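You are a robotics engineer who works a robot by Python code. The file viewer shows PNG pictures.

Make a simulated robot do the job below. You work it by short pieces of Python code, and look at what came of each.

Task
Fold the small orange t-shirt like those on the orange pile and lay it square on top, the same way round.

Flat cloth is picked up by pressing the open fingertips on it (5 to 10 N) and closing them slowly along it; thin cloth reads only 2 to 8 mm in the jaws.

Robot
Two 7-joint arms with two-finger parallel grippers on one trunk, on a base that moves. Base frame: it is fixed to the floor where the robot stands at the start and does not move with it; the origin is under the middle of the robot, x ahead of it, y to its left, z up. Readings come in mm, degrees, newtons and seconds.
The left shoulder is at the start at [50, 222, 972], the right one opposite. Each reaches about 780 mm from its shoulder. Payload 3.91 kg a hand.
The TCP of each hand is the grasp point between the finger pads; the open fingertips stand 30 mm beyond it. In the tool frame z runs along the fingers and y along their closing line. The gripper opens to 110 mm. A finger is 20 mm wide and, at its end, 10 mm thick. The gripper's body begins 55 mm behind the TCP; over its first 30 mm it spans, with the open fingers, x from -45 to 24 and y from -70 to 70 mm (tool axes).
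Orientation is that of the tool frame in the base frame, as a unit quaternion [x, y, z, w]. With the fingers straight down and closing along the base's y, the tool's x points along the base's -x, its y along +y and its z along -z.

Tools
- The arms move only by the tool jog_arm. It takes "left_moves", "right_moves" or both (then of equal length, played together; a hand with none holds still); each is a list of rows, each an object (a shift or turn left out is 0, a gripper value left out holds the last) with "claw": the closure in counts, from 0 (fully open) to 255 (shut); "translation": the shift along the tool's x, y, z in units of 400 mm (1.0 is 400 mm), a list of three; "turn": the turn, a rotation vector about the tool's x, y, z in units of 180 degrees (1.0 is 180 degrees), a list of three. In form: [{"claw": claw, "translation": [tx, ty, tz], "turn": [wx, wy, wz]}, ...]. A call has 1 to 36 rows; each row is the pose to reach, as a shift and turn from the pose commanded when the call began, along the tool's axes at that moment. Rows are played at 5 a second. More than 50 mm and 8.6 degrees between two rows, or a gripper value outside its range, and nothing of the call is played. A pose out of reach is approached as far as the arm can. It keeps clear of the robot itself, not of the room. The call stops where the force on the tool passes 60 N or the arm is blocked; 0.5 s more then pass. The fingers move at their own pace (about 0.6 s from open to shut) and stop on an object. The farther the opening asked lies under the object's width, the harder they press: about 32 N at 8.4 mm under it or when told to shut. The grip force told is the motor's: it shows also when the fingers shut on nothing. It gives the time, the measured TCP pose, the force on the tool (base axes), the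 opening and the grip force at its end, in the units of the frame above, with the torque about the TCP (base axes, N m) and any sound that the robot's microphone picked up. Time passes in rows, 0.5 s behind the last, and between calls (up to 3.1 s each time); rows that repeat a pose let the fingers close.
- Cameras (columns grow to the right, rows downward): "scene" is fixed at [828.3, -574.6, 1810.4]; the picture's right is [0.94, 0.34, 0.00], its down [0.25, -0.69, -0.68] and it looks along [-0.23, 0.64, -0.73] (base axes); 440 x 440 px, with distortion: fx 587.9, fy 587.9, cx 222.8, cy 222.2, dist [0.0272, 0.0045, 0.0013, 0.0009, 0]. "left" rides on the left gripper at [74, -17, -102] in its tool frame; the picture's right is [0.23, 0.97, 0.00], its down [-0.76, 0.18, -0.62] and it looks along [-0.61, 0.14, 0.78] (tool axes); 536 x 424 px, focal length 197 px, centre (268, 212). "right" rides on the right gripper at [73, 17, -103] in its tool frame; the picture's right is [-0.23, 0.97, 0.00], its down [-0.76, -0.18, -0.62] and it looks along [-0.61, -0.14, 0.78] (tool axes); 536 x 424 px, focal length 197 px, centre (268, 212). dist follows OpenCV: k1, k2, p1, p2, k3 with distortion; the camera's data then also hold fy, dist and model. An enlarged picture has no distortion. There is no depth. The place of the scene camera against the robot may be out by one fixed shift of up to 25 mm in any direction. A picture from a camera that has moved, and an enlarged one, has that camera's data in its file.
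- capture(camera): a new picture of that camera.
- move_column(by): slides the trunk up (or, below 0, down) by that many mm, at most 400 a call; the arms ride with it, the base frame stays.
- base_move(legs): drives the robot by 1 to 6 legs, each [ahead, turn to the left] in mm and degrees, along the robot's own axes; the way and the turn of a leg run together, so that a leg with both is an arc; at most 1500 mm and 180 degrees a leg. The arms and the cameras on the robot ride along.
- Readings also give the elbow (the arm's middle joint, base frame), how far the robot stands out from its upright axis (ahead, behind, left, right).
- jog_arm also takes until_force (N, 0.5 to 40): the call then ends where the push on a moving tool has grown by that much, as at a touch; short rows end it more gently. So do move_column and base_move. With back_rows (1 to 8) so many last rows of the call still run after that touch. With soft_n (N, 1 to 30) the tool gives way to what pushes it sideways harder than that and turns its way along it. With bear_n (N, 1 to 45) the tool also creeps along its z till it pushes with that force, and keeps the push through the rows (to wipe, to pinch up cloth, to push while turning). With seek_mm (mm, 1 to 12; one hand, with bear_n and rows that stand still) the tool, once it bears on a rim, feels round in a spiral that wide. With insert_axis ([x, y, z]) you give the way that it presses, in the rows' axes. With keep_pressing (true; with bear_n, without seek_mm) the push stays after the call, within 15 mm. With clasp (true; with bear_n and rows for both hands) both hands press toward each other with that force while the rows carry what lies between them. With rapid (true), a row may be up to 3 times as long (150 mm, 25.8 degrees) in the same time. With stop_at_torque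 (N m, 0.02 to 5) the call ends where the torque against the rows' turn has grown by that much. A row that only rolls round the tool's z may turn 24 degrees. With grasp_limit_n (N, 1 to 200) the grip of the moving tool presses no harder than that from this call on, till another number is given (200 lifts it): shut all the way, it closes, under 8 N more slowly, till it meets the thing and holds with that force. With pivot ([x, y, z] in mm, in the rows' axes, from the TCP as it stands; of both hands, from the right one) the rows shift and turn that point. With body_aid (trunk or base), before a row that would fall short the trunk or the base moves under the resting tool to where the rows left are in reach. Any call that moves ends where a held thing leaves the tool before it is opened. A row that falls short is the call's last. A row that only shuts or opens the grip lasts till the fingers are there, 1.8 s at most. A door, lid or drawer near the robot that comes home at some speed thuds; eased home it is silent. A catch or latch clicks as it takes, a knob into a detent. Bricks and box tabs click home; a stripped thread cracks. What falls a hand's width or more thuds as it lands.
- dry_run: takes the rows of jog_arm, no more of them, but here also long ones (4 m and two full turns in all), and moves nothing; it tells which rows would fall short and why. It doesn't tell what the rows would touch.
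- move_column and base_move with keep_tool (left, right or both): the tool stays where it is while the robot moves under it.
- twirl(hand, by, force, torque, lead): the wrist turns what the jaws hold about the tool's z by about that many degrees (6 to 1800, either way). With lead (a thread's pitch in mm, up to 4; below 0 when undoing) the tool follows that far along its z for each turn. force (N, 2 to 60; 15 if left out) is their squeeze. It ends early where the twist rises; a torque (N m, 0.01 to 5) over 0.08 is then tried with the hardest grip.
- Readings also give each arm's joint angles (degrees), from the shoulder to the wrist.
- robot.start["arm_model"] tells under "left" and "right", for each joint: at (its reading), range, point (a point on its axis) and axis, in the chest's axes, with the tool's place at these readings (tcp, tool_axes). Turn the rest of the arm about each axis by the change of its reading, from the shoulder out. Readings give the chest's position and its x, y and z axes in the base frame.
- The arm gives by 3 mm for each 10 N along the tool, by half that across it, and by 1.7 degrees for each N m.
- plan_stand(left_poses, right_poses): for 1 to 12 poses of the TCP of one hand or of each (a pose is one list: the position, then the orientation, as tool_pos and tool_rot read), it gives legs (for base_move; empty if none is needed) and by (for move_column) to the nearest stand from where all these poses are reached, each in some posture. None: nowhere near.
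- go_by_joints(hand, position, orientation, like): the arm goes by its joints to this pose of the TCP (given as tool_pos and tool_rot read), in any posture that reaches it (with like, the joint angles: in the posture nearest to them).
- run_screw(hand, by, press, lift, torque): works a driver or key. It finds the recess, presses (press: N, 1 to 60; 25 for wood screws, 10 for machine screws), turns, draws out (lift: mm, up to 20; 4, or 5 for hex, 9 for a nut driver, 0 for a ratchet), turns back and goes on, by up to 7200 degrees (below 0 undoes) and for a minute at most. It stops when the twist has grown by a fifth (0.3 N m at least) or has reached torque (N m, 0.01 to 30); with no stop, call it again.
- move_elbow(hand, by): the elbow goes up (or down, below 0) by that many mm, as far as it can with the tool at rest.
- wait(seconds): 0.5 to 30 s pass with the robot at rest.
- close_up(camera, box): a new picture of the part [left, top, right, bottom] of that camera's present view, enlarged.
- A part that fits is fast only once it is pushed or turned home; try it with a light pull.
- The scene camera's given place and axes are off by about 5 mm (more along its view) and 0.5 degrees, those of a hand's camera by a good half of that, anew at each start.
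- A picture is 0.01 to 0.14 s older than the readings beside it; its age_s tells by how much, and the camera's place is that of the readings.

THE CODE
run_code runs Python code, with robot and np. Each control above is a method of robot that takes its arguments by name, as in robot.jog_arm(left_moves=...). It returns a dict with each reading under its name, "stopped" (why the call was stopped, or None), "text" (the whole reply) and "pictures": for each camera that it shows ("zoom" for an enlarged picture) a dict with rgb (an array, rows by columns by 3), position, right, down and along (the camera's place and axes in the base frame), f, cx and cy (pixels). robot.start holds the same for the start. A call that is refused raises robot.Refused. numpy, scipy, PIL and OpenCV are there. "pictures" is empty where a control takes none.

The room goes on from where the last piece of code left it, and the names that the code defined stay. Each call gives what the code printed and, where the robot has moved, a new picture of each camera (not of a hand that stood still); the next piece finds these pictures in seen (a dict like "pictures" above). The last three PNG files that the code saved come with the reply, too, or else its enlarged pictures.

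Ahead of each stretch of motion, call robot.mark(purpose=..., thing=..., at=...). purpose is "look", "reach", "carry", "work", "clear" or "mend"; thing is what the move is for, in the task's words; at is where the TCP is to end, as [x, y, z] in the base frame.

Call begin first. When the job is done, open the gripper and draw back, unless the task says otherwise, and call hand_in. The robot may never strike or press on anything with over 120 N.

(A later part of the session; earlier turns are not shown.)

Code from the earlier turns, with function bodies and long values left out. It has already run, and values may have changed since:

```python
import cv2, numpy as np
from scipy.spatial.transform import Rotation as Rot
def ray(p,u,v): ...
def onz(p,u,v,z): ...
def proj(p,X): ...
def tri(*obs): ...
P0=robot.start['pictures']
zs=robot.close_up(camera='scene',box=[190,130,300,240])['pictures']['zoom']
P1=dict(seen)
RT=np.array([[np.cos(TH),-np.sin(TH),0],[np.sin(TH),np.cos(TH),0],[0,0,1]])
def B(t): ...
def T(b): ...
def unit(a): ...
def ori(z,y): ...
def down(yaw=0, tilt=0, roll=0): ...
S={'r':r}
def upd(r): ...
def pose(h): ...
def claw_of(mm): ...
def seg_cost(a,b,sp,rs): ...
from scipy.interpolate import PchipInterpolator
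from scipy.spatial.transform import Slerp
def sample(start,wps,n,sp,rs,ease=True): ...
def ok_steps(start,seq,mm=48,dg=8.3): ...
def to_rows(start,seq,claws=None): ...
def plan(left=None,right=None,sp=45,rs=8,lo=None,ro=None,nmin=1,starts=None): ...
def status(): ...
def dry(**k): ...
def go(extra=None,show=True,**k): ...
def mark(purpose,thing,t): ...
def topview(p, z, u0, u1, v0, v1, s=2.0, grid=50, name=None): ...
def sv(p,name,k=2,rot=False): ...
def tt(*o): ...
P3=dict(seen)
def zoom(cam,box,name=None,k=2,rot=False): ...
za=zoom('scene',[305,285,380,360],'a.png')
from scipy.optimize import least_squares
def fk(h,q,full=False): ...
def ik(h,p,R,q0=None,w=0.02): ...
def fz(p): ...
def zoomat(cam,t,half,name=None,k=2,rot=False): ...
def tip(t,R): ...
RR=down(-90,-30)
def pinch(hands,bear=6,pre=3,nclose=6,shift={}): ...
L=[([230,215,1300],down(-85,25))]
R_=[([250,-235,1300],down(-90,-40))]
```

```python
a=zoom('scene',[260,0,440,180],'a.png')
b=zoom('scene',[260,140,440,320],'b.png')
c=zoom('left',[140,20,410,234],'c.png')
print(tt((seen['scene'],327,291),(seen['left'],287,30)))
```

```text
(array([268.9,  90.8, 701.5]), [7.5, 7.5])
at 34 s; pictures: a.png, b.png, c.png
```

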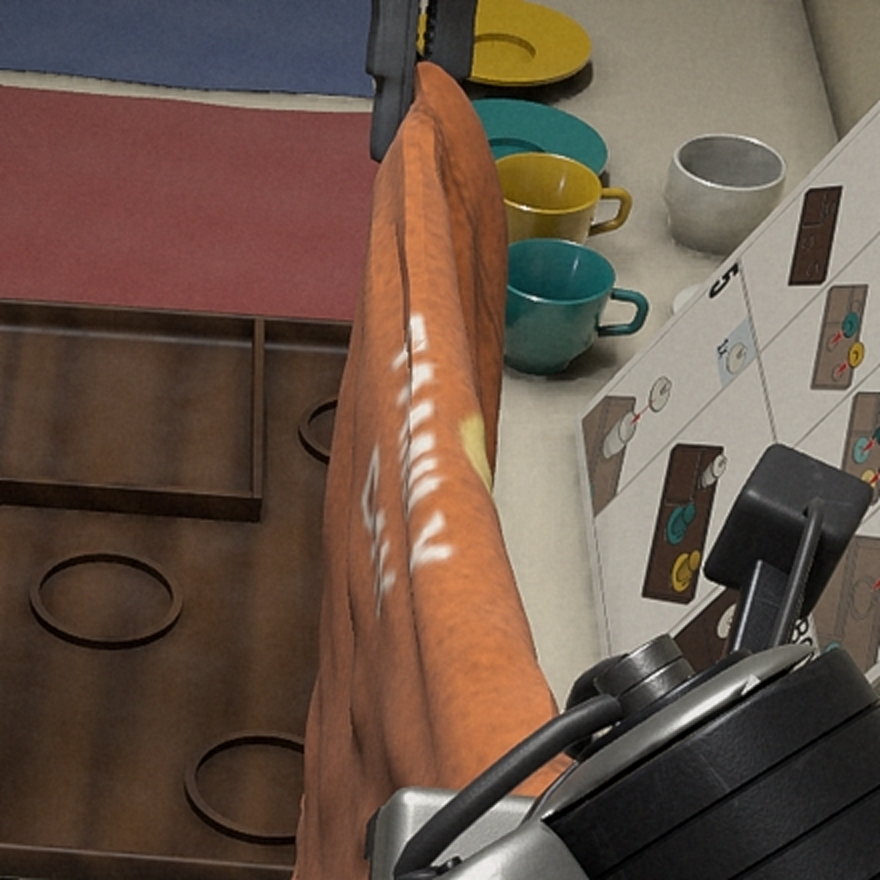

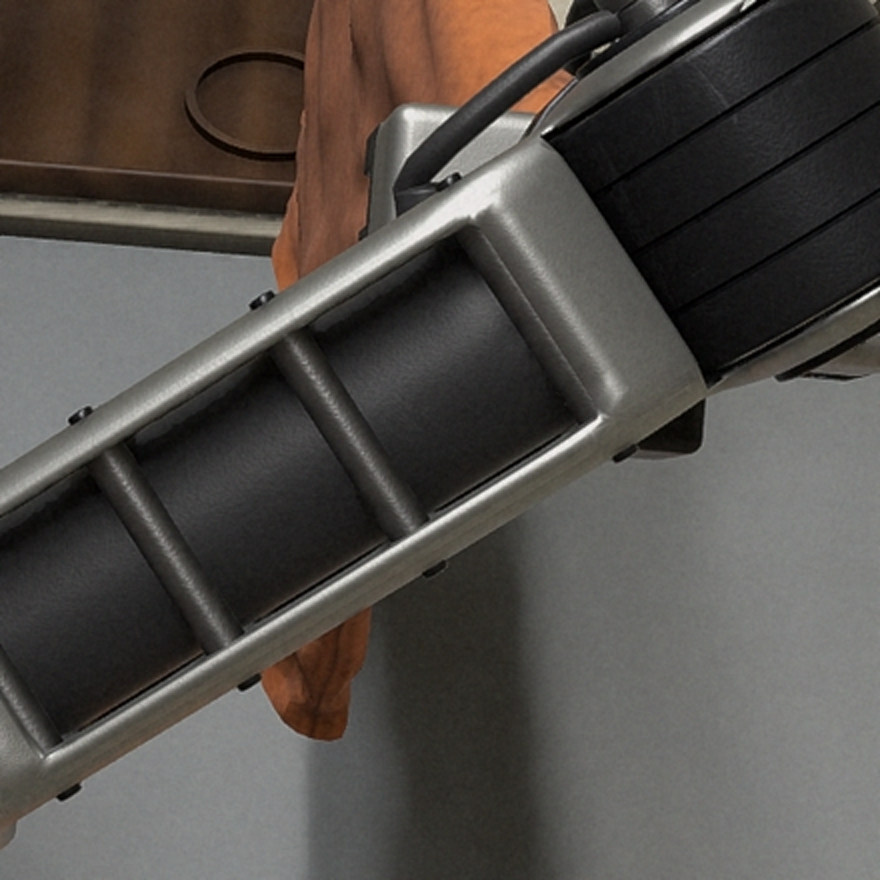

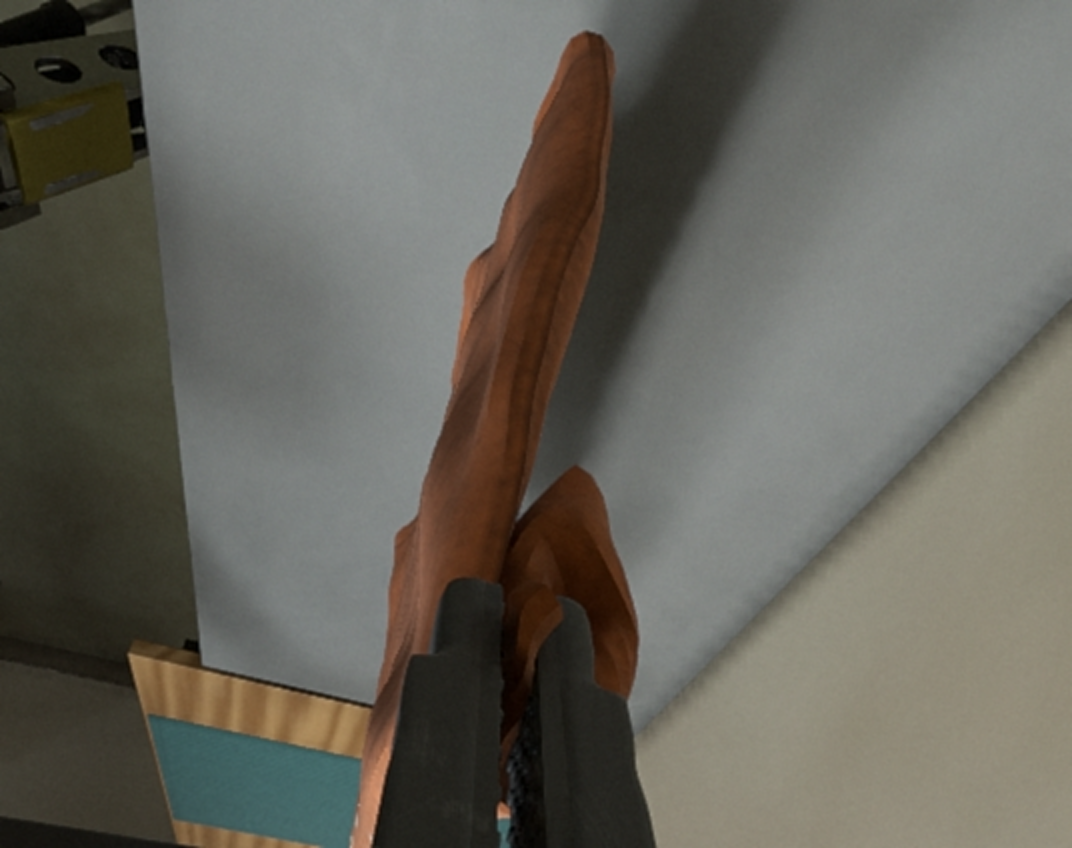

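```python
def onplane(p,u,v,n,d):
    o,dd=ray(p,u,v);o=T(o);dd=dd@RT;n=np.array(n,float);return o+dd*(d-o@n)/(dd@n)
PH=dict(seen)
# scene camera shift from fingertip and table corner
for h in ('left','right'): print(h,pose(h)[0]+30*pose(h)[1][:,2])
for vv in (120,140,160): print('left hem corner',onplane(c,590/2,35/2,[0,1,0],vv),'flap corner',onplane(c,578/2,468/2,[0,1,0],vv-60))
for vv in (-130,-160,-190): print('right hem corner',onplane(b,325/2,740/2,[0,1,0],vv))
def chk(h,seq,q0=None):
    q=np.array(S['r'][h+'_joint angles']) if q0 is None else q0
    for p,R in seq:
        q,e=ik(h,p,R,q);pts=fk(h,q,True)[2];print(h,p,'q',np.round(q),'err',round(e,1),'elbow',np.round(pts[3]),'wrist',np.round(pts[5]))
    return q
Lp=[tip([110,260,1230],down(-60,15)),tip([25,215,1160],down(-45,5)),tip([25,50,980],down(-50,10)),tip([25,-120,815],down(-60,20))]
Rp=[tip([400,-30,1230],down(-35,10,20)),tip([440,215,1160],down(15,55,15)),tip([440,50,980],down(5,40,10)),tip([440,-120,815],down(0,25))]
for w in Rp: print(np.round(w[1][:,2],2))
chk('left',Lp);chk('right',Rp)
```

```text
left [ 230.6  201.9 1273.1]
right [ 250.2 -215.7 1277.9]
left hem corner [257.2 120.  786. ] flap corner [ 289.    60.  1057.5]
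left hem corner [251.8 140.  842.9] flap corner [ 282.4   80.  1080.7]
left hem corner [246.4 160.  899.8] flap corner [ 275.8  100.  1103.8]
right hem corner [ 236.1 -130.   990.8]
right hem corner [ 230.9 -160.  1030.3]
right hem corner [ 225.6 -190.  1069.8]
[ 0.3  0.2 -0.9]
[ 0.7  0.5 -0.6]
[ 0.6  0.2 -0.8]
[ 0.4  0.  -0.9]
left [ 106.1  266.7 1259. ] q [ 167.   65. -116.  101.  137. -112.  -14.] err 0.0 elbow [ -90.  453. 1260.] wrist [  82.  309. 1442.]
left [  23.2  216.8 1189.9] q [ 167.   68. -108.  127.  145. -109.   22.] err 0.0 elbow [ -97.  461. 1246.] wrist [  11.  229. 1379.]
left [  21.7   54.  1009.5] q [ 141.   28. -110.  141.  122.  -58.   48.] err 38.1 elbow [  43.  314. 1331.] wrist [  33.   52. 1211.]
left [  19.9 -111.1  843.2] q [  99.   -8. -117.  128.   56.  -59.   88.] err 0.0 elbow [ 158.  132. 1162.] wrist [ -13.  -55. 1022.]
right [ 390.1  -35.6 1257.8] q [ 129.   -9. -117.   22.  -46.   93. -116.] err 0.1 elbow [ 101. -190. 1300.] wrist [ 327.  -71. 1434.]
right [ 419.1  201.4 1176.6] q [ 111.  -20.  -90.   39. -101.   50. -134.] err 11.8 elbow [ 124. -132. 1219.] wrist [ 280.  104. 1277.]
right [ 421.5   43.2 1002.6] q [ 101.    3. -103.   70. -108.   56. -112.] err 0.0 elbow [ 163. -250. 1177.] wrist [ 305.   -0. 1146.]
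right [ 427.3 -120.   842.2] q [  89.   16. -111.   68. -106.   56. -118.] err 0.0 elbow [ 160. -318. 1111.] wrist [ 347. -120. 1014.]
at 34 s; pictures: none, as the robot has not moved
```

```python
mark('work','small orange t-shirt',[290,-70,1300])
r=upd(robot.base_move(legs=[[0,20]]));status()
def tips(h): p,R=pose(h);return p+30*R[:,2]
tl,tr=tips('left'),tips('right');print(tl,tr,np.linalg.norm(tl-tr))
def pair(c,ang,d,z):
    e=np.array([np.cos(np.radians(ang)),np.sin(np.radians(ang))]);c=np.array(c,float)
    return np.r_[c-e*d/2,z],np.r_[c+e*d/2,z]
def slerp(A,Bm,f): return Slerp([0,1],Rot.from_matrix([A,Bm]))(f).as_matrix()
c0=(tl+tr)[:2]/2;a0=np.degrees(np.arctan2(*(tr-tl)[[1,0]]));print(c0,a0)
RL1=down(-40,5);RR1=down(10,45,15)
L=[];R_=[]
for f in (0.25,0.5,0.75,1):
    a_,b_=pair(c0+(np.array([258,235])-c0)*f,a0*(1-f),416,1275-125*f)
    L.append(tip(a_,slerp(pose('left')[1],RL1,f)));R_.append(tip(b_,slerp(pose('right')[1],RR1,f)))
L2=[tip([50,75,975],down(-50,10)),tip([50,-95,815],down(-60,20))]
R2=[tip([466,75,975],down(0,35,8)),tip([466,-95,815],down(0,20))]
dry(left=L+L2,right=R_+R2)
```

```text
t 36.1 stopped None base [-180.   -29.9] 34.0 chest z 1122.5
left [ 120.3  340.9 1300.8] z [0.18, -0.38, -0.91] y [0.91, 0.42, 0.0] open 4.4 grip 32.0 F [-1.0, 1.7, 0.1] 
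   q [135.9, 44.7, -92.3, 67.5, 134.1, -113.0, -43.6] elbow [-131.6  432.7 1284. ]
right [ 294.5  -73.9 1299.9] z [-0.23, 0.6, -0.77] y [0.94, 0.35, -0.0] open 4.3 grip 32.1 F [-2.7, 0.8, 0.1] 
   q [140.4, 43.5, -108.6, 66.8, -26.5, 98.7, -52.8] elbow [ 150.8 -348.8 1295. ]
[ 125.7  329.5 1273.6] [ 287.7  -55.8 1276.9] 418.04493326532094
[206.7 136.8] -67.1970239447802
31 rows; every row is in reach
at 37 s; pictures: scene, right, left
```

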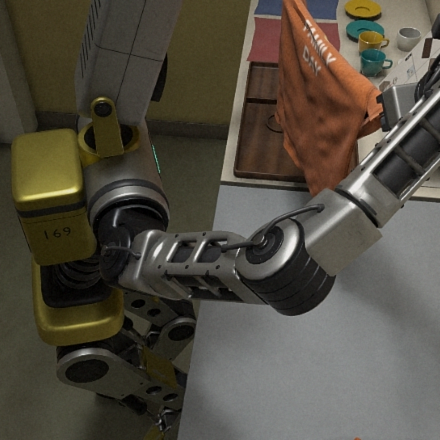

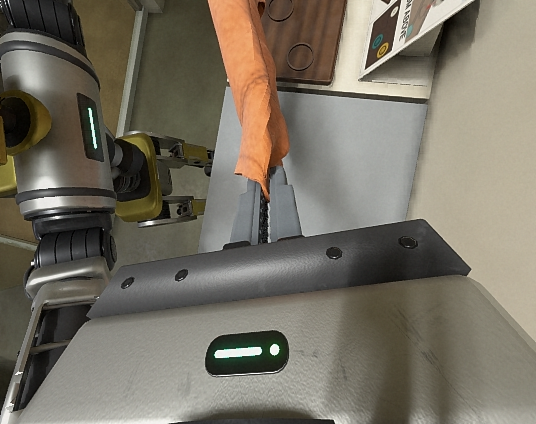

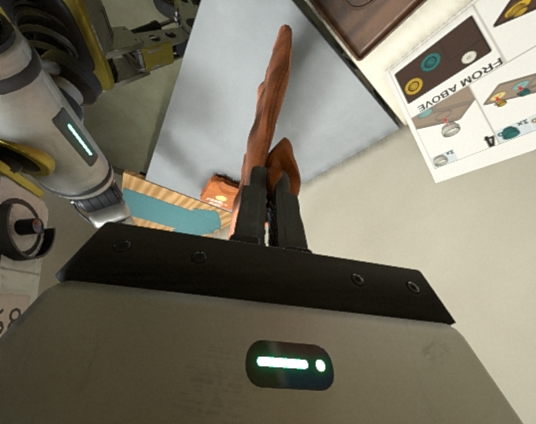

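```python
def plan(left=None,right=None,sp=45,rs=8,lo=None,ro=None,nmin=1,starts=None,ease=True,ofrac=(0,0.6)):
    W={h:w for h,w in (('left',left),('right',right)) if w is not None}
    st={h:(starts[h] if starts and h in starts else pose(h)) for h in W}
    pts={h:[st[h]]+[(np.array(w[0],float),w[1]) for w in W[h]] for h in W}
    cs={h:np.array([seg_cost(pts[h][i],pts[h][i+1],sp,rs) for i in range(len(pts[h])-1)]) for h in W}
    if len(W)==2 and len(left)==len(right):
        m=np.maximum(cs['left'],cs['right']);cs={h:m for h in W}
    F={}
    for h in W:
        c=np.r_[0,np.cumsum(cs[h])];c/=c[-1]
        F[h]=(PchipInterpolator(c,np.array([p[0]+30*p[1][:,2] for p in pts[h]])),Slerp(c,Rot.from_matrix(np.array([p[1] for p in pts[h]]))))
    for n in range(nmin,200):
        w=np.ones(n)
        if ease and n>=5: w[0]=w[-1]=0.4;w[1]=w[-2]=0.8
        s=np.clip(np.cumsum(w)/w.sum(),0,1)
        sq={h:[tip(F[h][0](x),F[h][1](x).as_matrix()) for x in s] for h in W}
        if all(ok_steps(st[h],sq[h],min(sp+2,49),min(rs+.3,8.5)) for h in W): break
    S['seq']=sq
    out={}
    for h in W:
        o=lo if h=='left' else ro
        cl=None
        if o is not None:
            o0=S['r'][h+'_opening'];cl=[]
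            for i in range(n):
                f=np.clip(((i+1)/n-ofrac[0])/(ofrac[1]-ofrac[0]),0,1)
                cl.append(None if f==0 else claw_of(o0+(o-o0)*f))
        out[h+'_moves']=to_rows(st[h],sq[h],cl)
    return out
L=[];R_=[]
for f in (0.25,0.5,0.75,1):
    a_,b_=pair(c0+(np.array([258,225])-c0)*f,a0*(1-f),416,1275-95*f**2)
    L.append(tip(a_,slerp(pose('left')[1],RL1,f)));R_.append(tip(b_,slerp(pose('right')[1],RR1,f)))
dry(left=L,right=R_,sp=35,rs=7)
print([round(np.linalg.norm(a[0]+30*a[1][:,2]-b[0]-30*b[1][:,2])) for a,b in zip(S['seq']['left'],S['seq']['right'])])
mark('work','small orange t-shirt',R_[-1][0])
r=go(left=L,right=R_,sp=35,rs=7)
a=zoom('scene',[190,0,440,250],'a.png')
```

```text
17 rows; every row is in reach
[418, 417, 416, 416, 416, 416, 416, 416, 416, 416, 417, 416, 415, 415, 415, 416, 416]
t 42.6 stopped None base [-180.   -29.8] 34.1 chest z 1122.1
left [  47.9  227.1 1209.7] z [0.06, -0.06, -1.0] y [0.64, 0.77, -0.0] open 4.3 grip 32.3 F [0.2, 3.3, -0.3] 
   q [145.2, 45.8, -98.6, 108.8, 136.7, -101.6, 6.8] elbow [-160.7  427.3 1302. ]
right [ 447.   214.1 1201.6] z [0.63, 0.38, -0.68] y [-0.35, 0.92, 0.19] open 3.8 grip 32.0 F [1.3, -0.6, -0.9] 
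   q [122.0, -5.9, -117.9, 36.1, -70.4, 57.8, -133.4] elbow [ 165.1  -88.  1270. ]
at 43 s; pictures: scene, right, left, a.png
```

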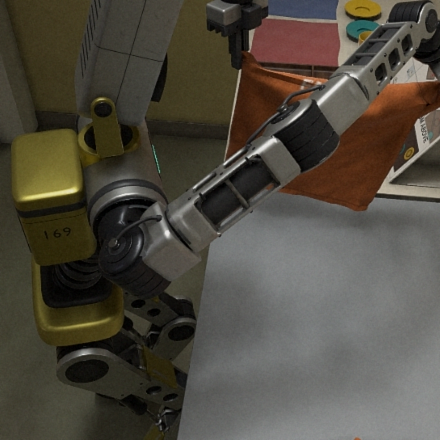

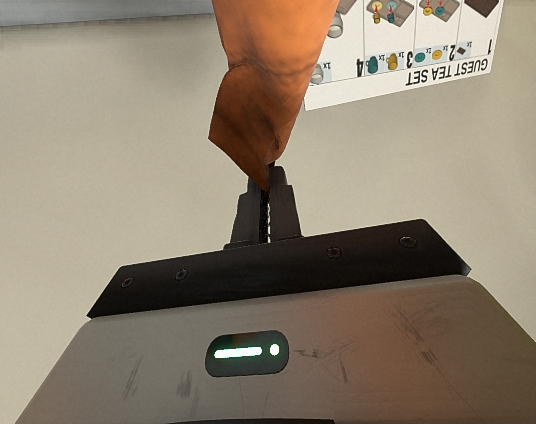

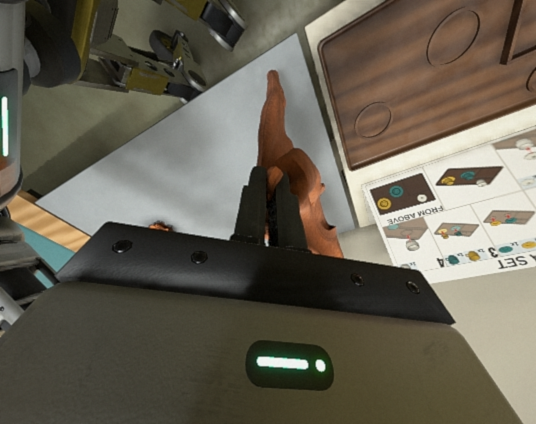

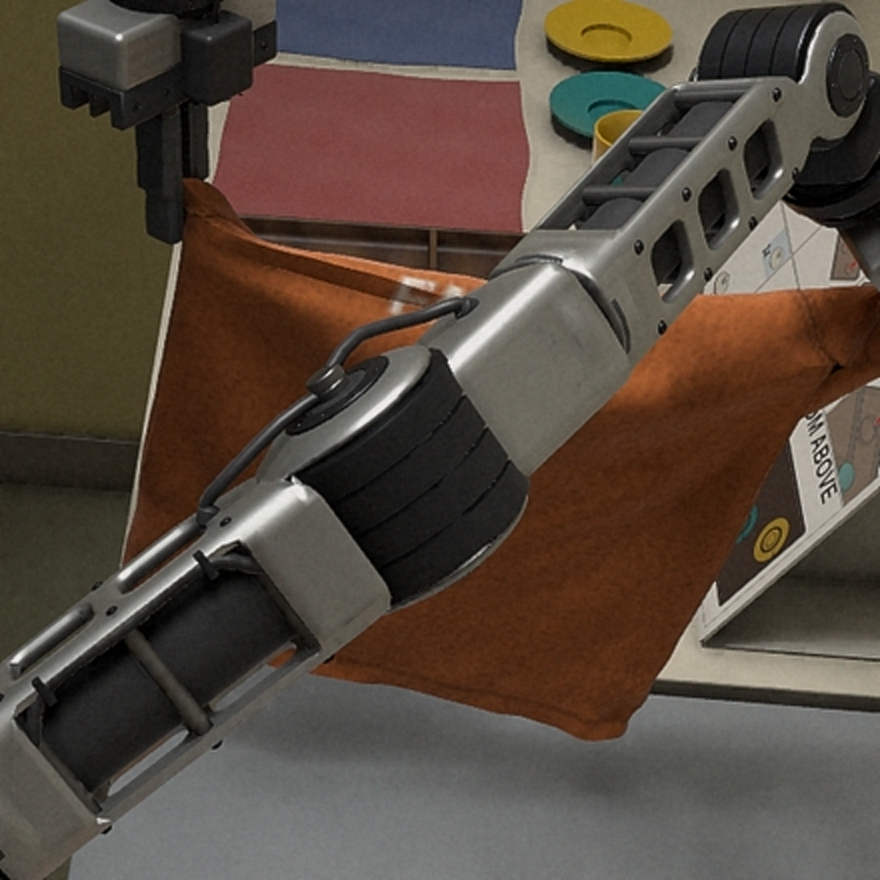

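```python
# known points (table frame) and their scene pixels
tl=tips('left');print(tl,tips('right'))
corner=T(onz(P3['left'],347,24,800)),T(onz(P1['left'],340,103,800)),T(onz(P0['right'],520,75,800));print(corner)
RLp=pose('left')[1]
kn=[(np.array([274.5,-128,806.9]),za,345/2,685/2),(np.array([318.6,-138.2,801.5]),za,605/2,778/2),
    (np.array([0,293,800.]),zs,119,220),(tl-RLp[:,1]*7,a,168/2,238/2),(np.array([300,-326,825.]),None,0,0)]
kn=kn[:4]
def res(d):
    out=[]
    for X,p,u,v in kn:
        pp=dict(p);pp['position']=np.array(p['position'])+d
        out+=list((proj(pp,B(X))[0]-[u,v])/p['f']*1200)
    return np.r_[out,d*0.1]
s=least_squares(res,np.zeros(3));print(s.x,s.fun)
DS=s.x
def fixs(p):
    p=dict(p)
    if not p.get('fixed') and abs(p['position'][2]-1810.4)<1: p['position']=np.array(p['position'])+DS;p['fixed']=True
    return p
af=fixs(a)
for nm,uv in (('far hem corner',(625,735)),('hem',(300,672)),('far underarm',(835,367)),('near top',(187,215)),('near side',(125,560)),('top mid',(480,282))):
    print(nm,onplane(af,uv[0]/2,uv[1]/2,[0,1,0],225))
print(onplane(seen['left'],273,70,[0,1,0],225),onplane(seen['left'],273,70,[1,0,0],60))
```

```text
[  49.8  225.3 1179.8] [ 465.8  225.4 1181.2]
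(array([  5.6, 302.5, 800. ]), array([  0.4, 294.5, 800. ]), array([  4.6, 294.7, 800. ]))
[  2.1  -5.4 -13.8] [ 0.5 -1.2  1.9 -0.4 -1.9  1.4 -0.9  0.6  0.2 -0.5 -1.4]
far hem corner [352.7 225.  827.2]
hem [137.8 225.  861.3]
far underarm [ 414.4  225.  1122.4]
near top [  55.8  225.  1192.2]
near side [ 23.  225.  945.8]
top mid [ 215.9  225.  1162.1]
[ 53.  225.  633.9] [ 60.  221.3 575. ]
at 43 s; pictures: none, as the robot has not moved
```

```python
L=[tip([55,230,1120],down(-42,5)),tip([55,75,960],down(-50,10)),tip([55,-60,835],down(-60,18)),tip([55,-90,814],down(-60,20))]
R_=[tip([467,230,1172],RR1),tip([467,50,990],down(0,35,8)),tip([467,-108,842],down(0,22)),tip([467,-140,816],down(0,20))]
dry(left=L,right=R_,sp=30,rs=7)
mark('work','small orange t-shirt',R_[-1][0])
r=go(left=L,right=R_,sp=30,rs=7)
```

```text
25 rows; every row is in reach
t 48.7 stopped None base [-180.   -29.8] 34.1 chest z 1123.2
left [ 50.6 -80.3 842. ] z [0.17, -0.29, -0.94] y [0.87, 0.5, 0.01] open 4.3 grip 32.1 F [-1.5, 2.2, 1.7] 
   q [101.4, -13.2, -116.9, 118.6, 65.0, -47.9, 62.4] elbow [  82.   212.8 1171. ]
right [ 455.7 -141.3  844.9] z [0.34, -0.0, -0.94] y [0.0, 1.0, -0.0] open 3.8 grip 31.6 F [0.6, 1.6, 0.1] 
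   q [99.2, 46.0, -124.2, 82.8, -99.3, 53.2, -116.7] elbow [ 217.6 -336.1 1147. ]
at 49 s; pictures: scene, right, left
```

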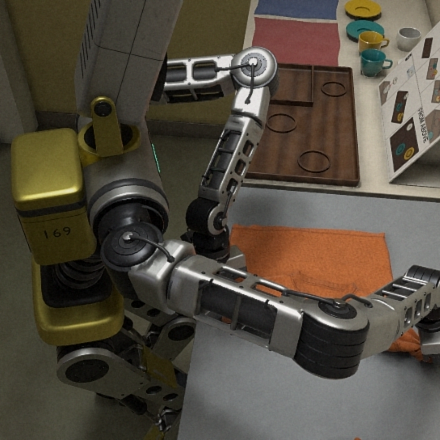

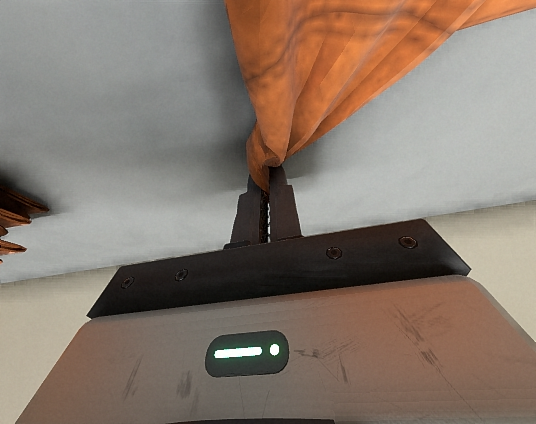

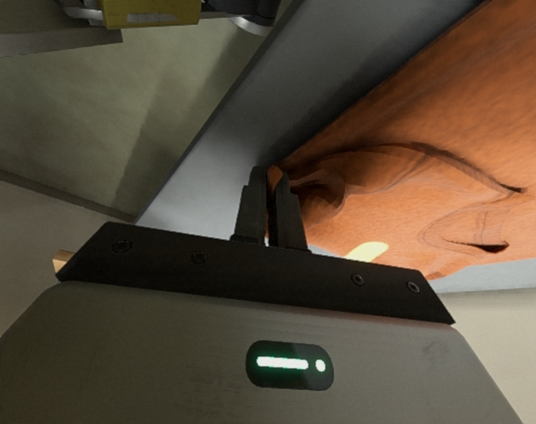

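```python
def release(hands,mm=40,n=3):
    m={h+'_moves':[{'claw':claw_of(mm)}] for h in hands}
    return upd(robot.jog_arm(**m))
mark('clear','small orange t-shirt',[400,-80,1100])
release(['left','right'],45)
L=[tip([50,-85,880],down(-60,20)),tip([90,190,1090],down(-45,0))]
R_=[tip([475,-145,880],down(0,20)),tip([380,-60,1110],down(5,0))]
dry(left=L,right=R_)
r=go(left=L,right=R_,show=False)
r=upd(robot.base_move(legs=[[0,-20.5]]));status()
```

```text
13 rows; every row is in reach
t 54.4 stopped None base [-182.5  -33.3] 13.1 chest z 1123.0
left [ 151.3   81.7 1118.9] z [0.0, -0.0, -1.0] y [0.91, 0.41, -0.0] open 44.3 grip 0.0 F [0.7, 2.2, -0.8] 
   q [122.1, 37.6, -88.5, 113.5, 122.1, -98.4, 13.0] elbow [  79.4  356.3 1255. ]
right [ 335.8 -254.2 1140.8] z [-0.0, -0.01, -1.0] y [0.27, 0.96, -0.01] open 45.1 grip 0.1 F [0.7, -0.6, -1.5] 
   q [123.8, 31.2, -108.4, 66.5, -64.1, 101.7, -131.5] elbow [  91.  -392.1 1265. ]
at 54 s; pictures: scene, right, left
```

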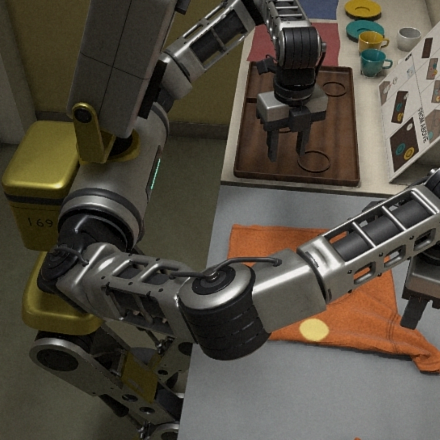

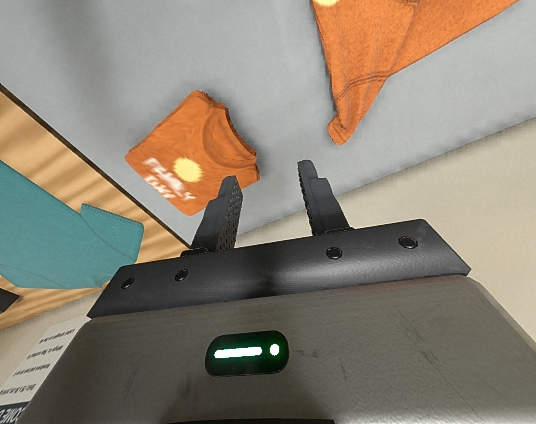

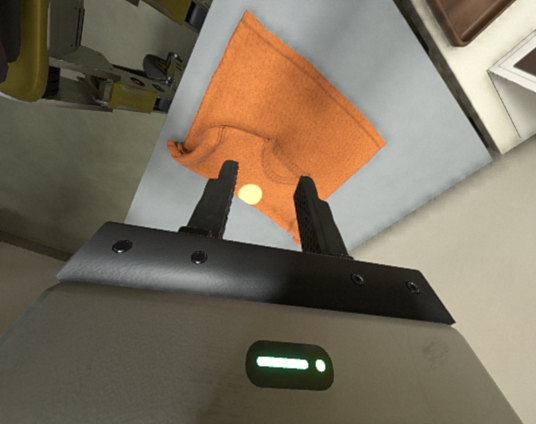

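```python
P4=dict(seen)
zl=zoom('left',[130,0,430,250]);zs_=fixs(zoom('scene',[190,180,440,430]));zr=zoom('right',[100,0,400,237])
topview(zl,805,-20,520,-220,300,name='a.png');topview(zs_,805,-20,520,-220,300,name='b.png')
topview(zr,850,200,520,-620,-280,s=2.5,name='c.png');zpile=zr
```

```text
at 54 s; pictures: a.png, b.png, c.png
```

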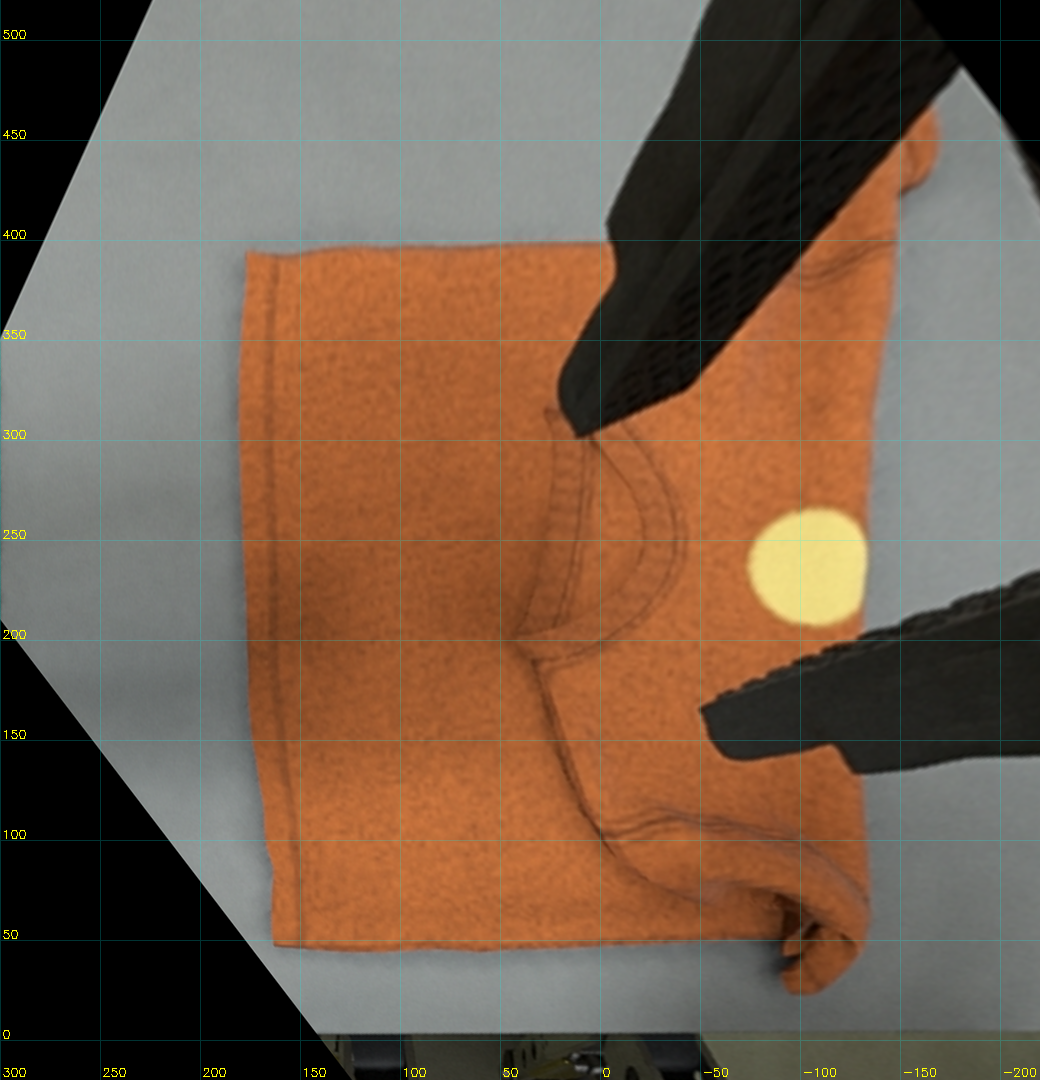

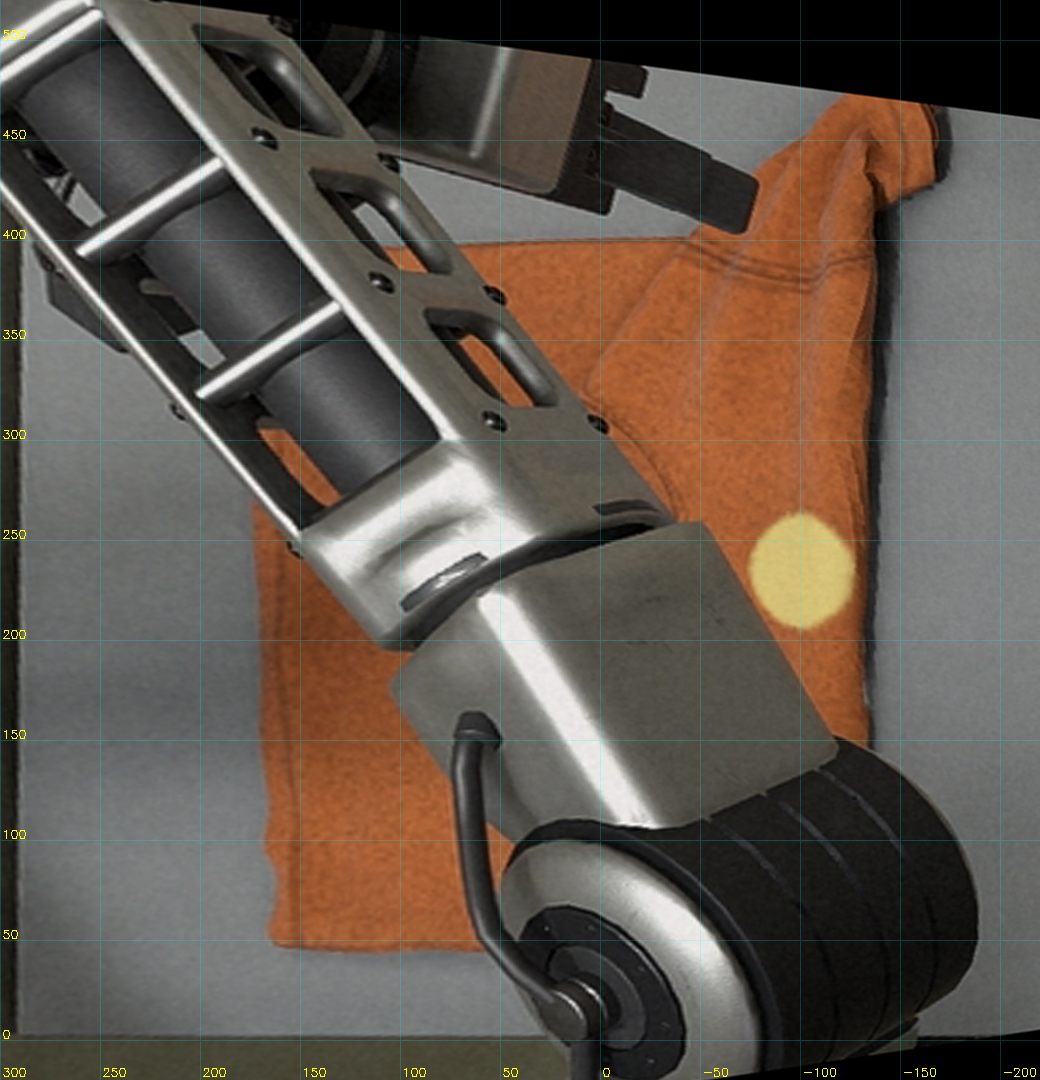

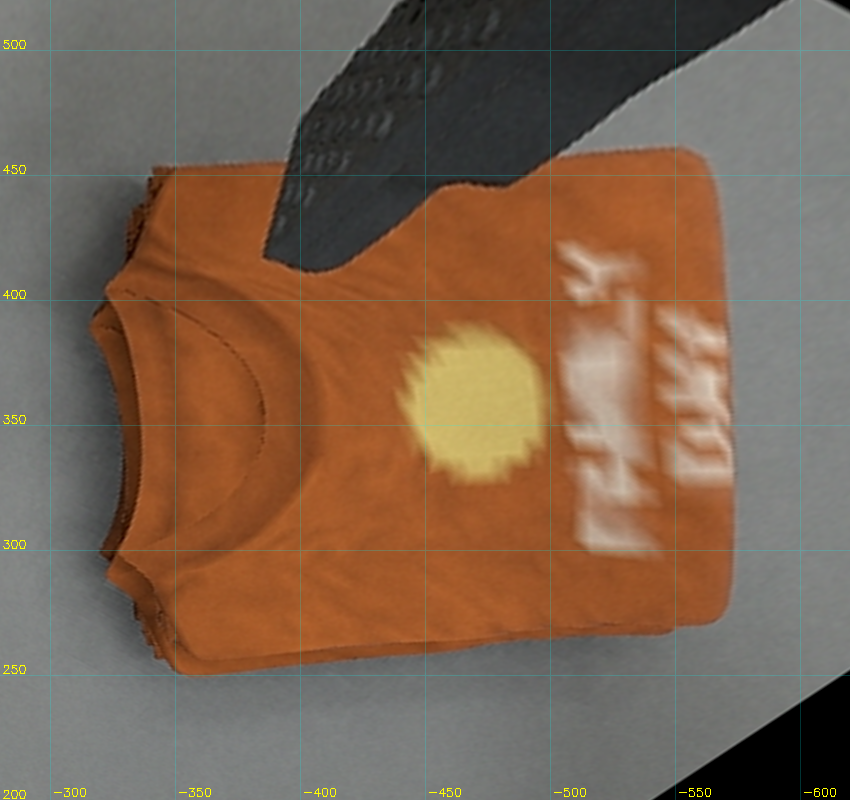

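```python
n1=zoom('left',[160,105,245,172],'a.png')
n2=zoom('left',[235,120,320,187],'b.png')
n3=zoom('right',[300,0,480,150],'c.png')
```

```text
at 54 s; pictures: a.png, b.png, c.png
```

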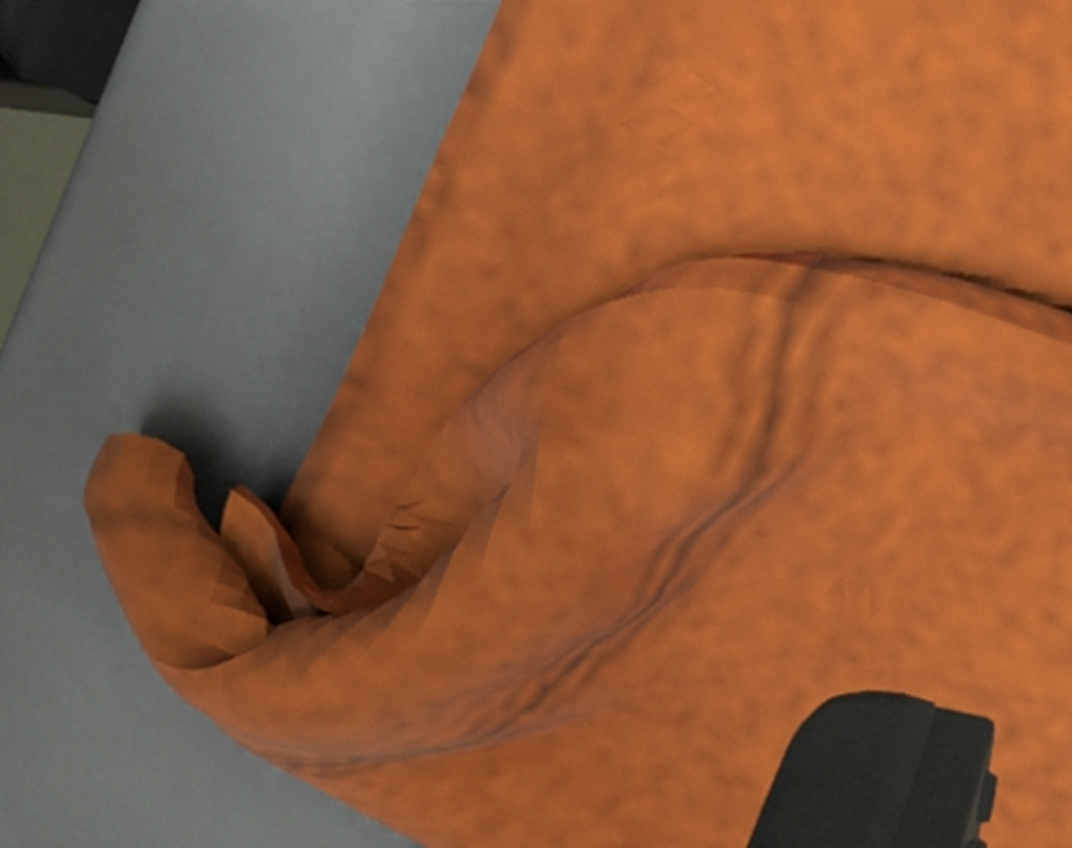

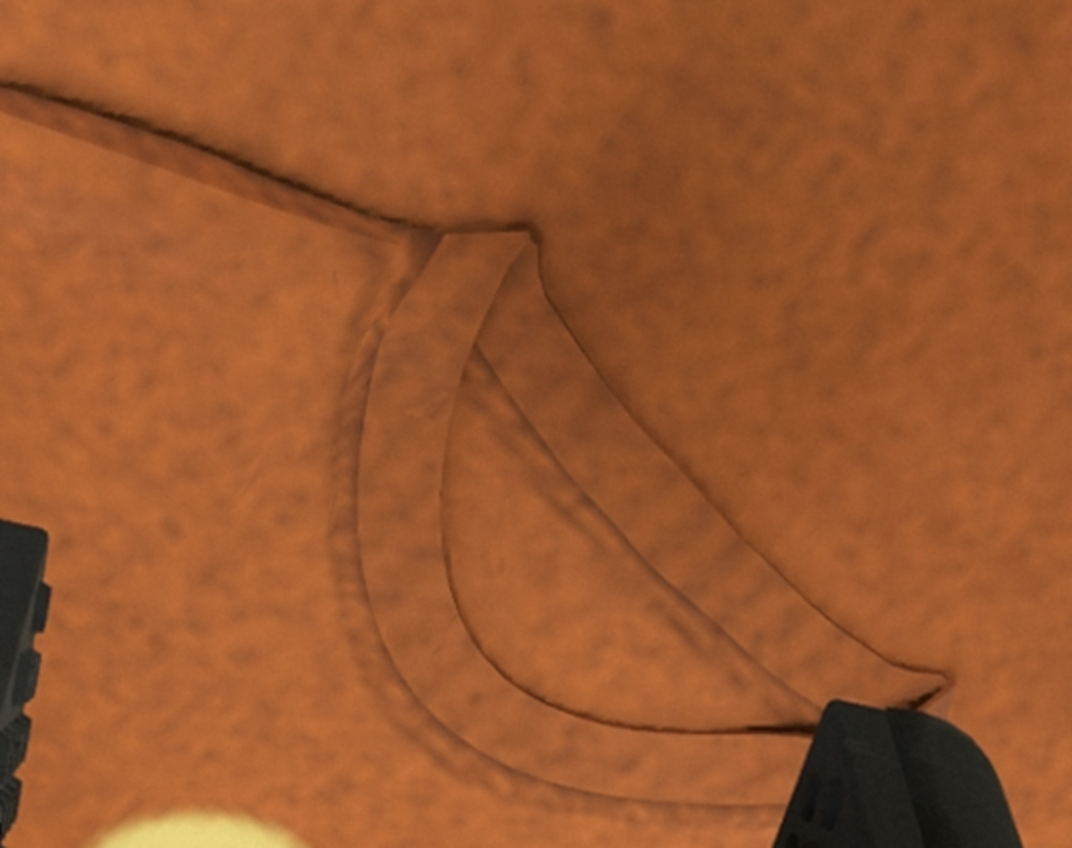

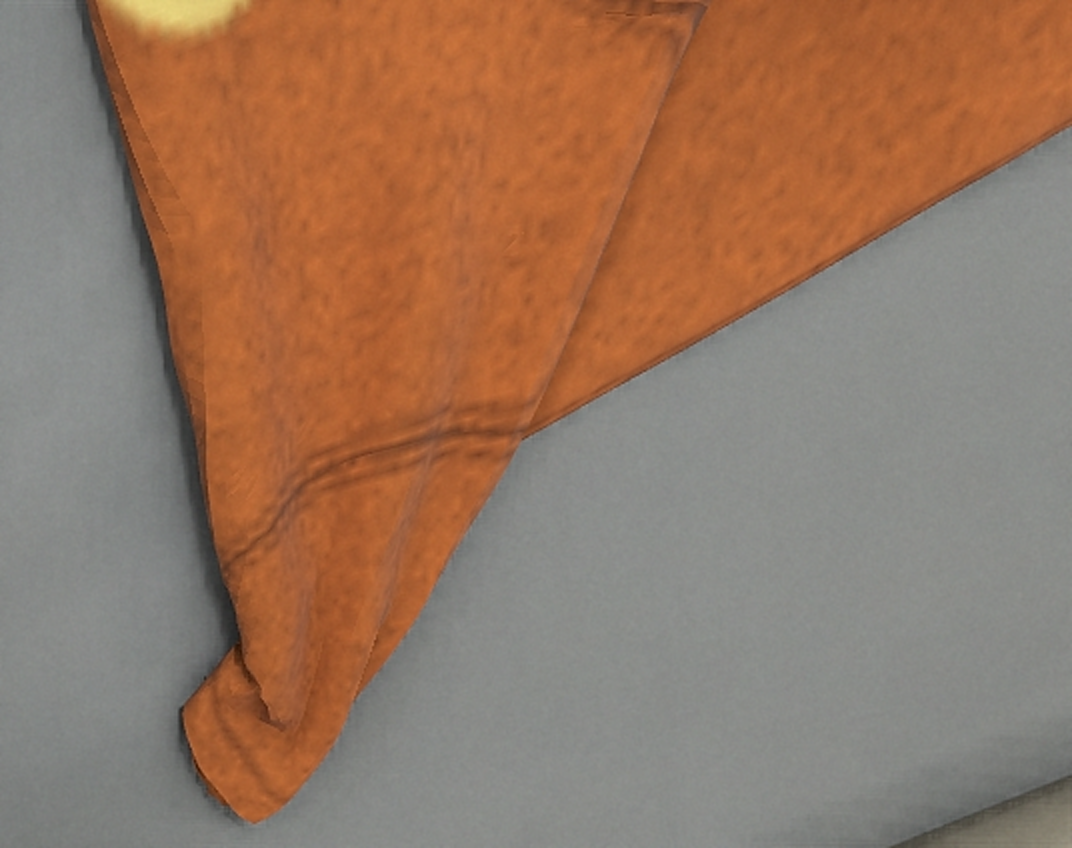

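```python
L0=[tip([95,-10,885],down(15))];R0=[tip([415,-65,875],down(-30,5))]
L1=[tip([98,-12,810],down(15)),tip([90,-90,930],down(5)),tip([80,-200,920],down(-10)),tip([75,-275,815],down(-20))]
R1=[tip([418,-68,802],down(-30,5)),tip([410,-110,910],down(-20,5)),tip([403,-190,900],down(-10,5)),tip([398,-255,815],down(0,5))]
dry(left=L0+L1,right=R0+R1)
mark('reach','shoulders of the small orange t-shirt',R0[-1][0])
r=go(left=L0,right=R0,lo=44,ro=44)
m1=zoomat('left',[100,-30,810],150,'a.png',rot=True)
m2=zoomat('right',[415,-70,810],150,'b.png',rot=True)
```

```text
29 rows; left hand would fall short: row 26, 27, 28, 29 (row 26: joint 2 at its end (1 is at the shoulder); short by 12.0 mm and 1.0 degrees; no clear posture reaches the last pose from here; it does with the tool turned by [-15.0, 2.0, 0.0] degrees about the base axes; with body_aid the robot looks for a place from which the rows are in reach)
t 57.3 stopped None base [-182.5  -33.4] 13.0 chest z 1123.0
left [ 94.6 -10.5 914.9] z [0.0, -0.0, -1.0] y [-0.26, 0.96, -0.0] open 44.3 grip 0.0 F [-0.1, 3.1, 1.1] 
   q [113.2, 14.1, -113.4, 125.9, 99.2, -63.2, 120.3] elbow [ 142.3  245.6 1231. ]
right [412.4 -64.  904.6] z [0.07, -0.04, -1.0] y [0.5, 0.87, 0.0] open 45.1 grip 0.1 F [1.0, -0.5, 0.4] 
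   q [95.1, -3.3, -114.5, 38.6, -71.7, 77.1, -110.7] elbow [ 163.6 -218.2 1141. ]
at 57 s; pictures: scene, right, left, a.png, b.png
```

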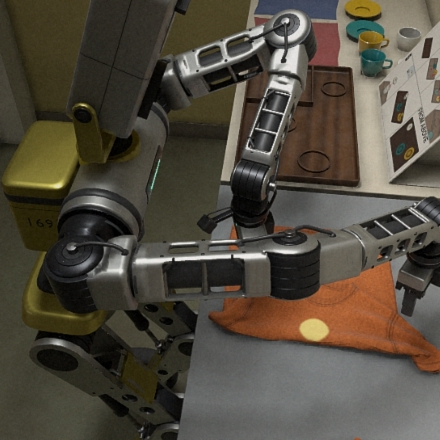

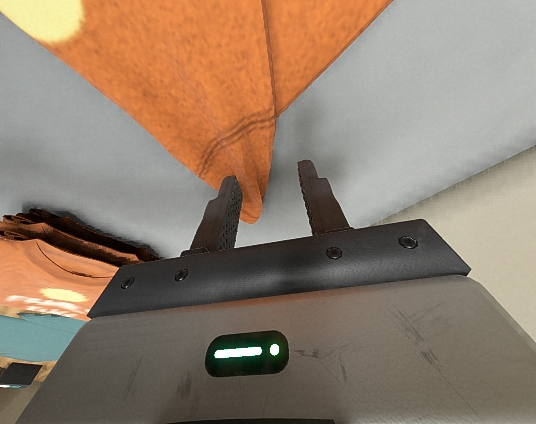

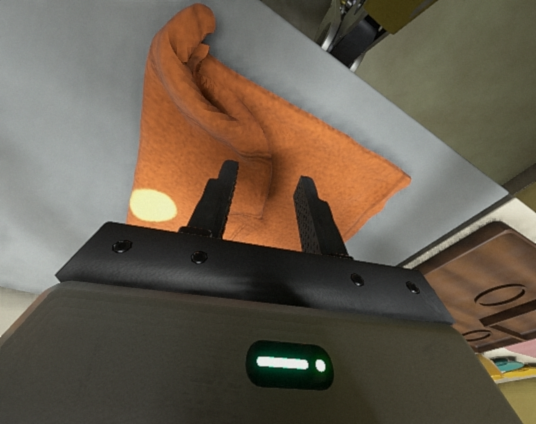

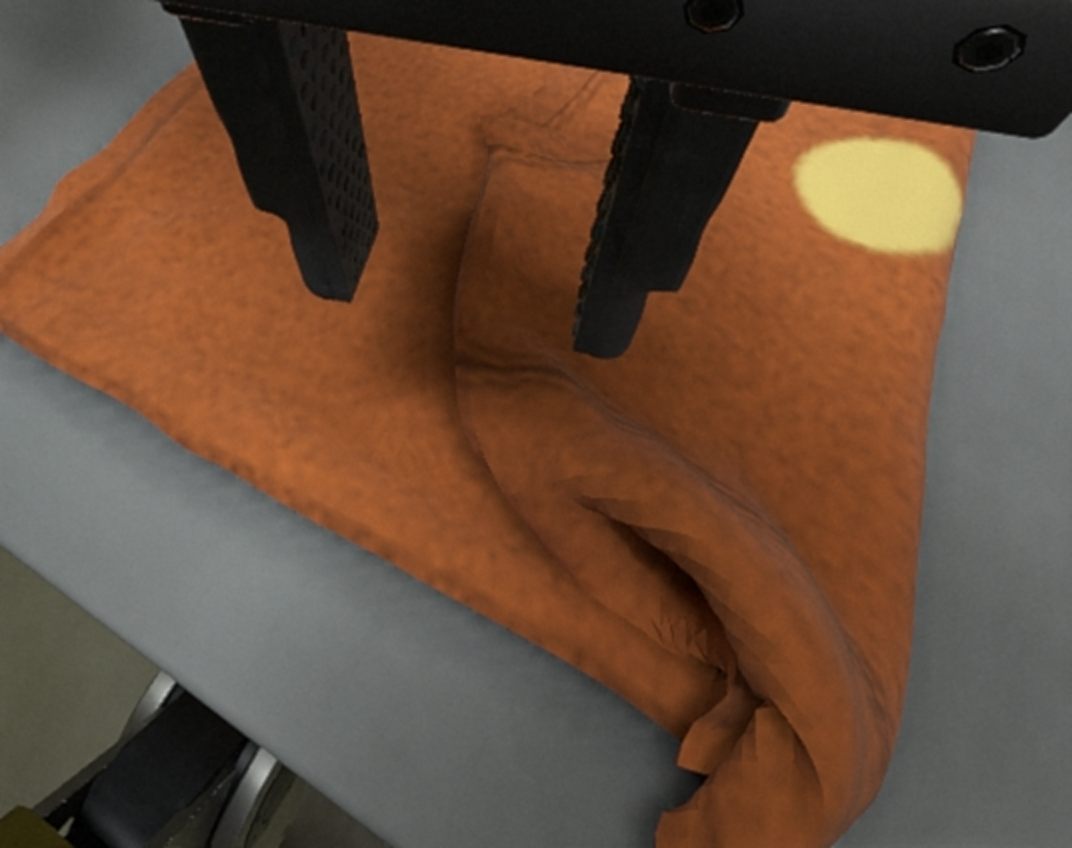

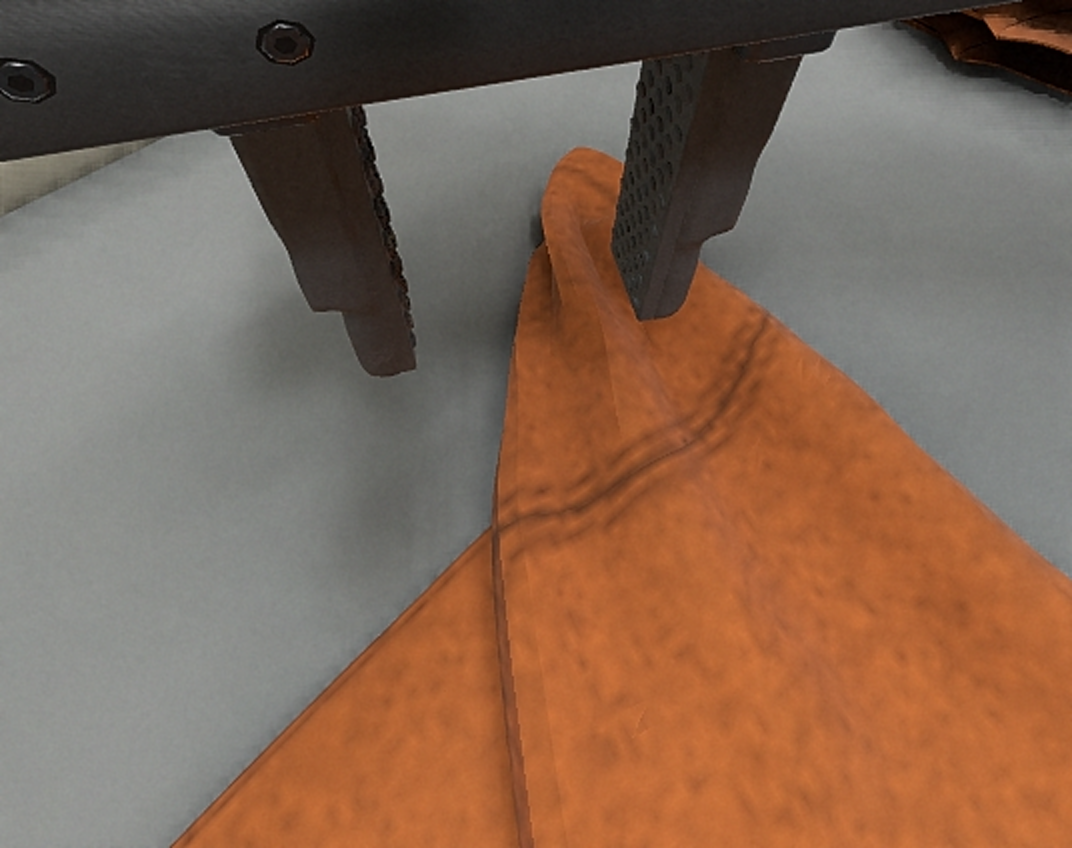

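```python
def ro(x,y): return (536-x/2,424-y/2)
print('near shoulder seam edge',tt((m1,*ro(458,370)),(n1,800/2,285/2)))
print('seam bend',tt((m1,*ro(560,378)),(n1,760/2,480/2)))
print('collar base',tt((m1,*ro(492,150)),(n2,405/2,250/2)))
print('collar tip',tt((m1,*ro(484,122)),(n2,532/2,235/2)))
print('sleeve tip',tt((m1,*ro(680,765)),(n1,236/2,488/2)))
print('hem near corner',tt((seen['left'],411,179),(P4['left'],247,11)))
print('far shoulder seam edge',tt((m2,*ro(497,527)),(n3,528/2,430/2)))
print('far seam bend',tt((m2,*ro(690,440)),(n3,300/2,482/2)))
print('far seam end',tt((m2,*ro(768,320)),(n3,228/2,565/2)))
topview(m1,815,0,230,-150,70,s=4,grid=20,name='a.png');topview(m2,806,330,500,-180,20,s=4,grid=20,name='b.png')
```

```text
near shoulder seam edge (array([103. ,  -2.9, 810.4]), [0.1, 0.1])
seam bend (array([113. , -31.8, 816.1]), [0.1, 0.1])
collar base (array([187.7,  29.6, 808.3]), [0.8, 0.8])
collar tip (array([204.8,  42.3, 801.3]), [1.2, 1.2])
sleeve tip (array([ 44.9, -92. , 805.4]), [1.4, 1.4])
hem near corner (array([ 48.9, 162.3, 803.8]), [0.1, 0.1])
far shoulder seam edge (array([399.9, -43. , 811.5]), [1.2, 1.2])
far seam bend (array([ 383.9, -105.8,  792.1]), [0.9, 0.9])
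far seam end (array([ 387.5, -139.8,  819.8]), [0.4, 0.4])
at 57 s; pictures: a.png, b.png
```

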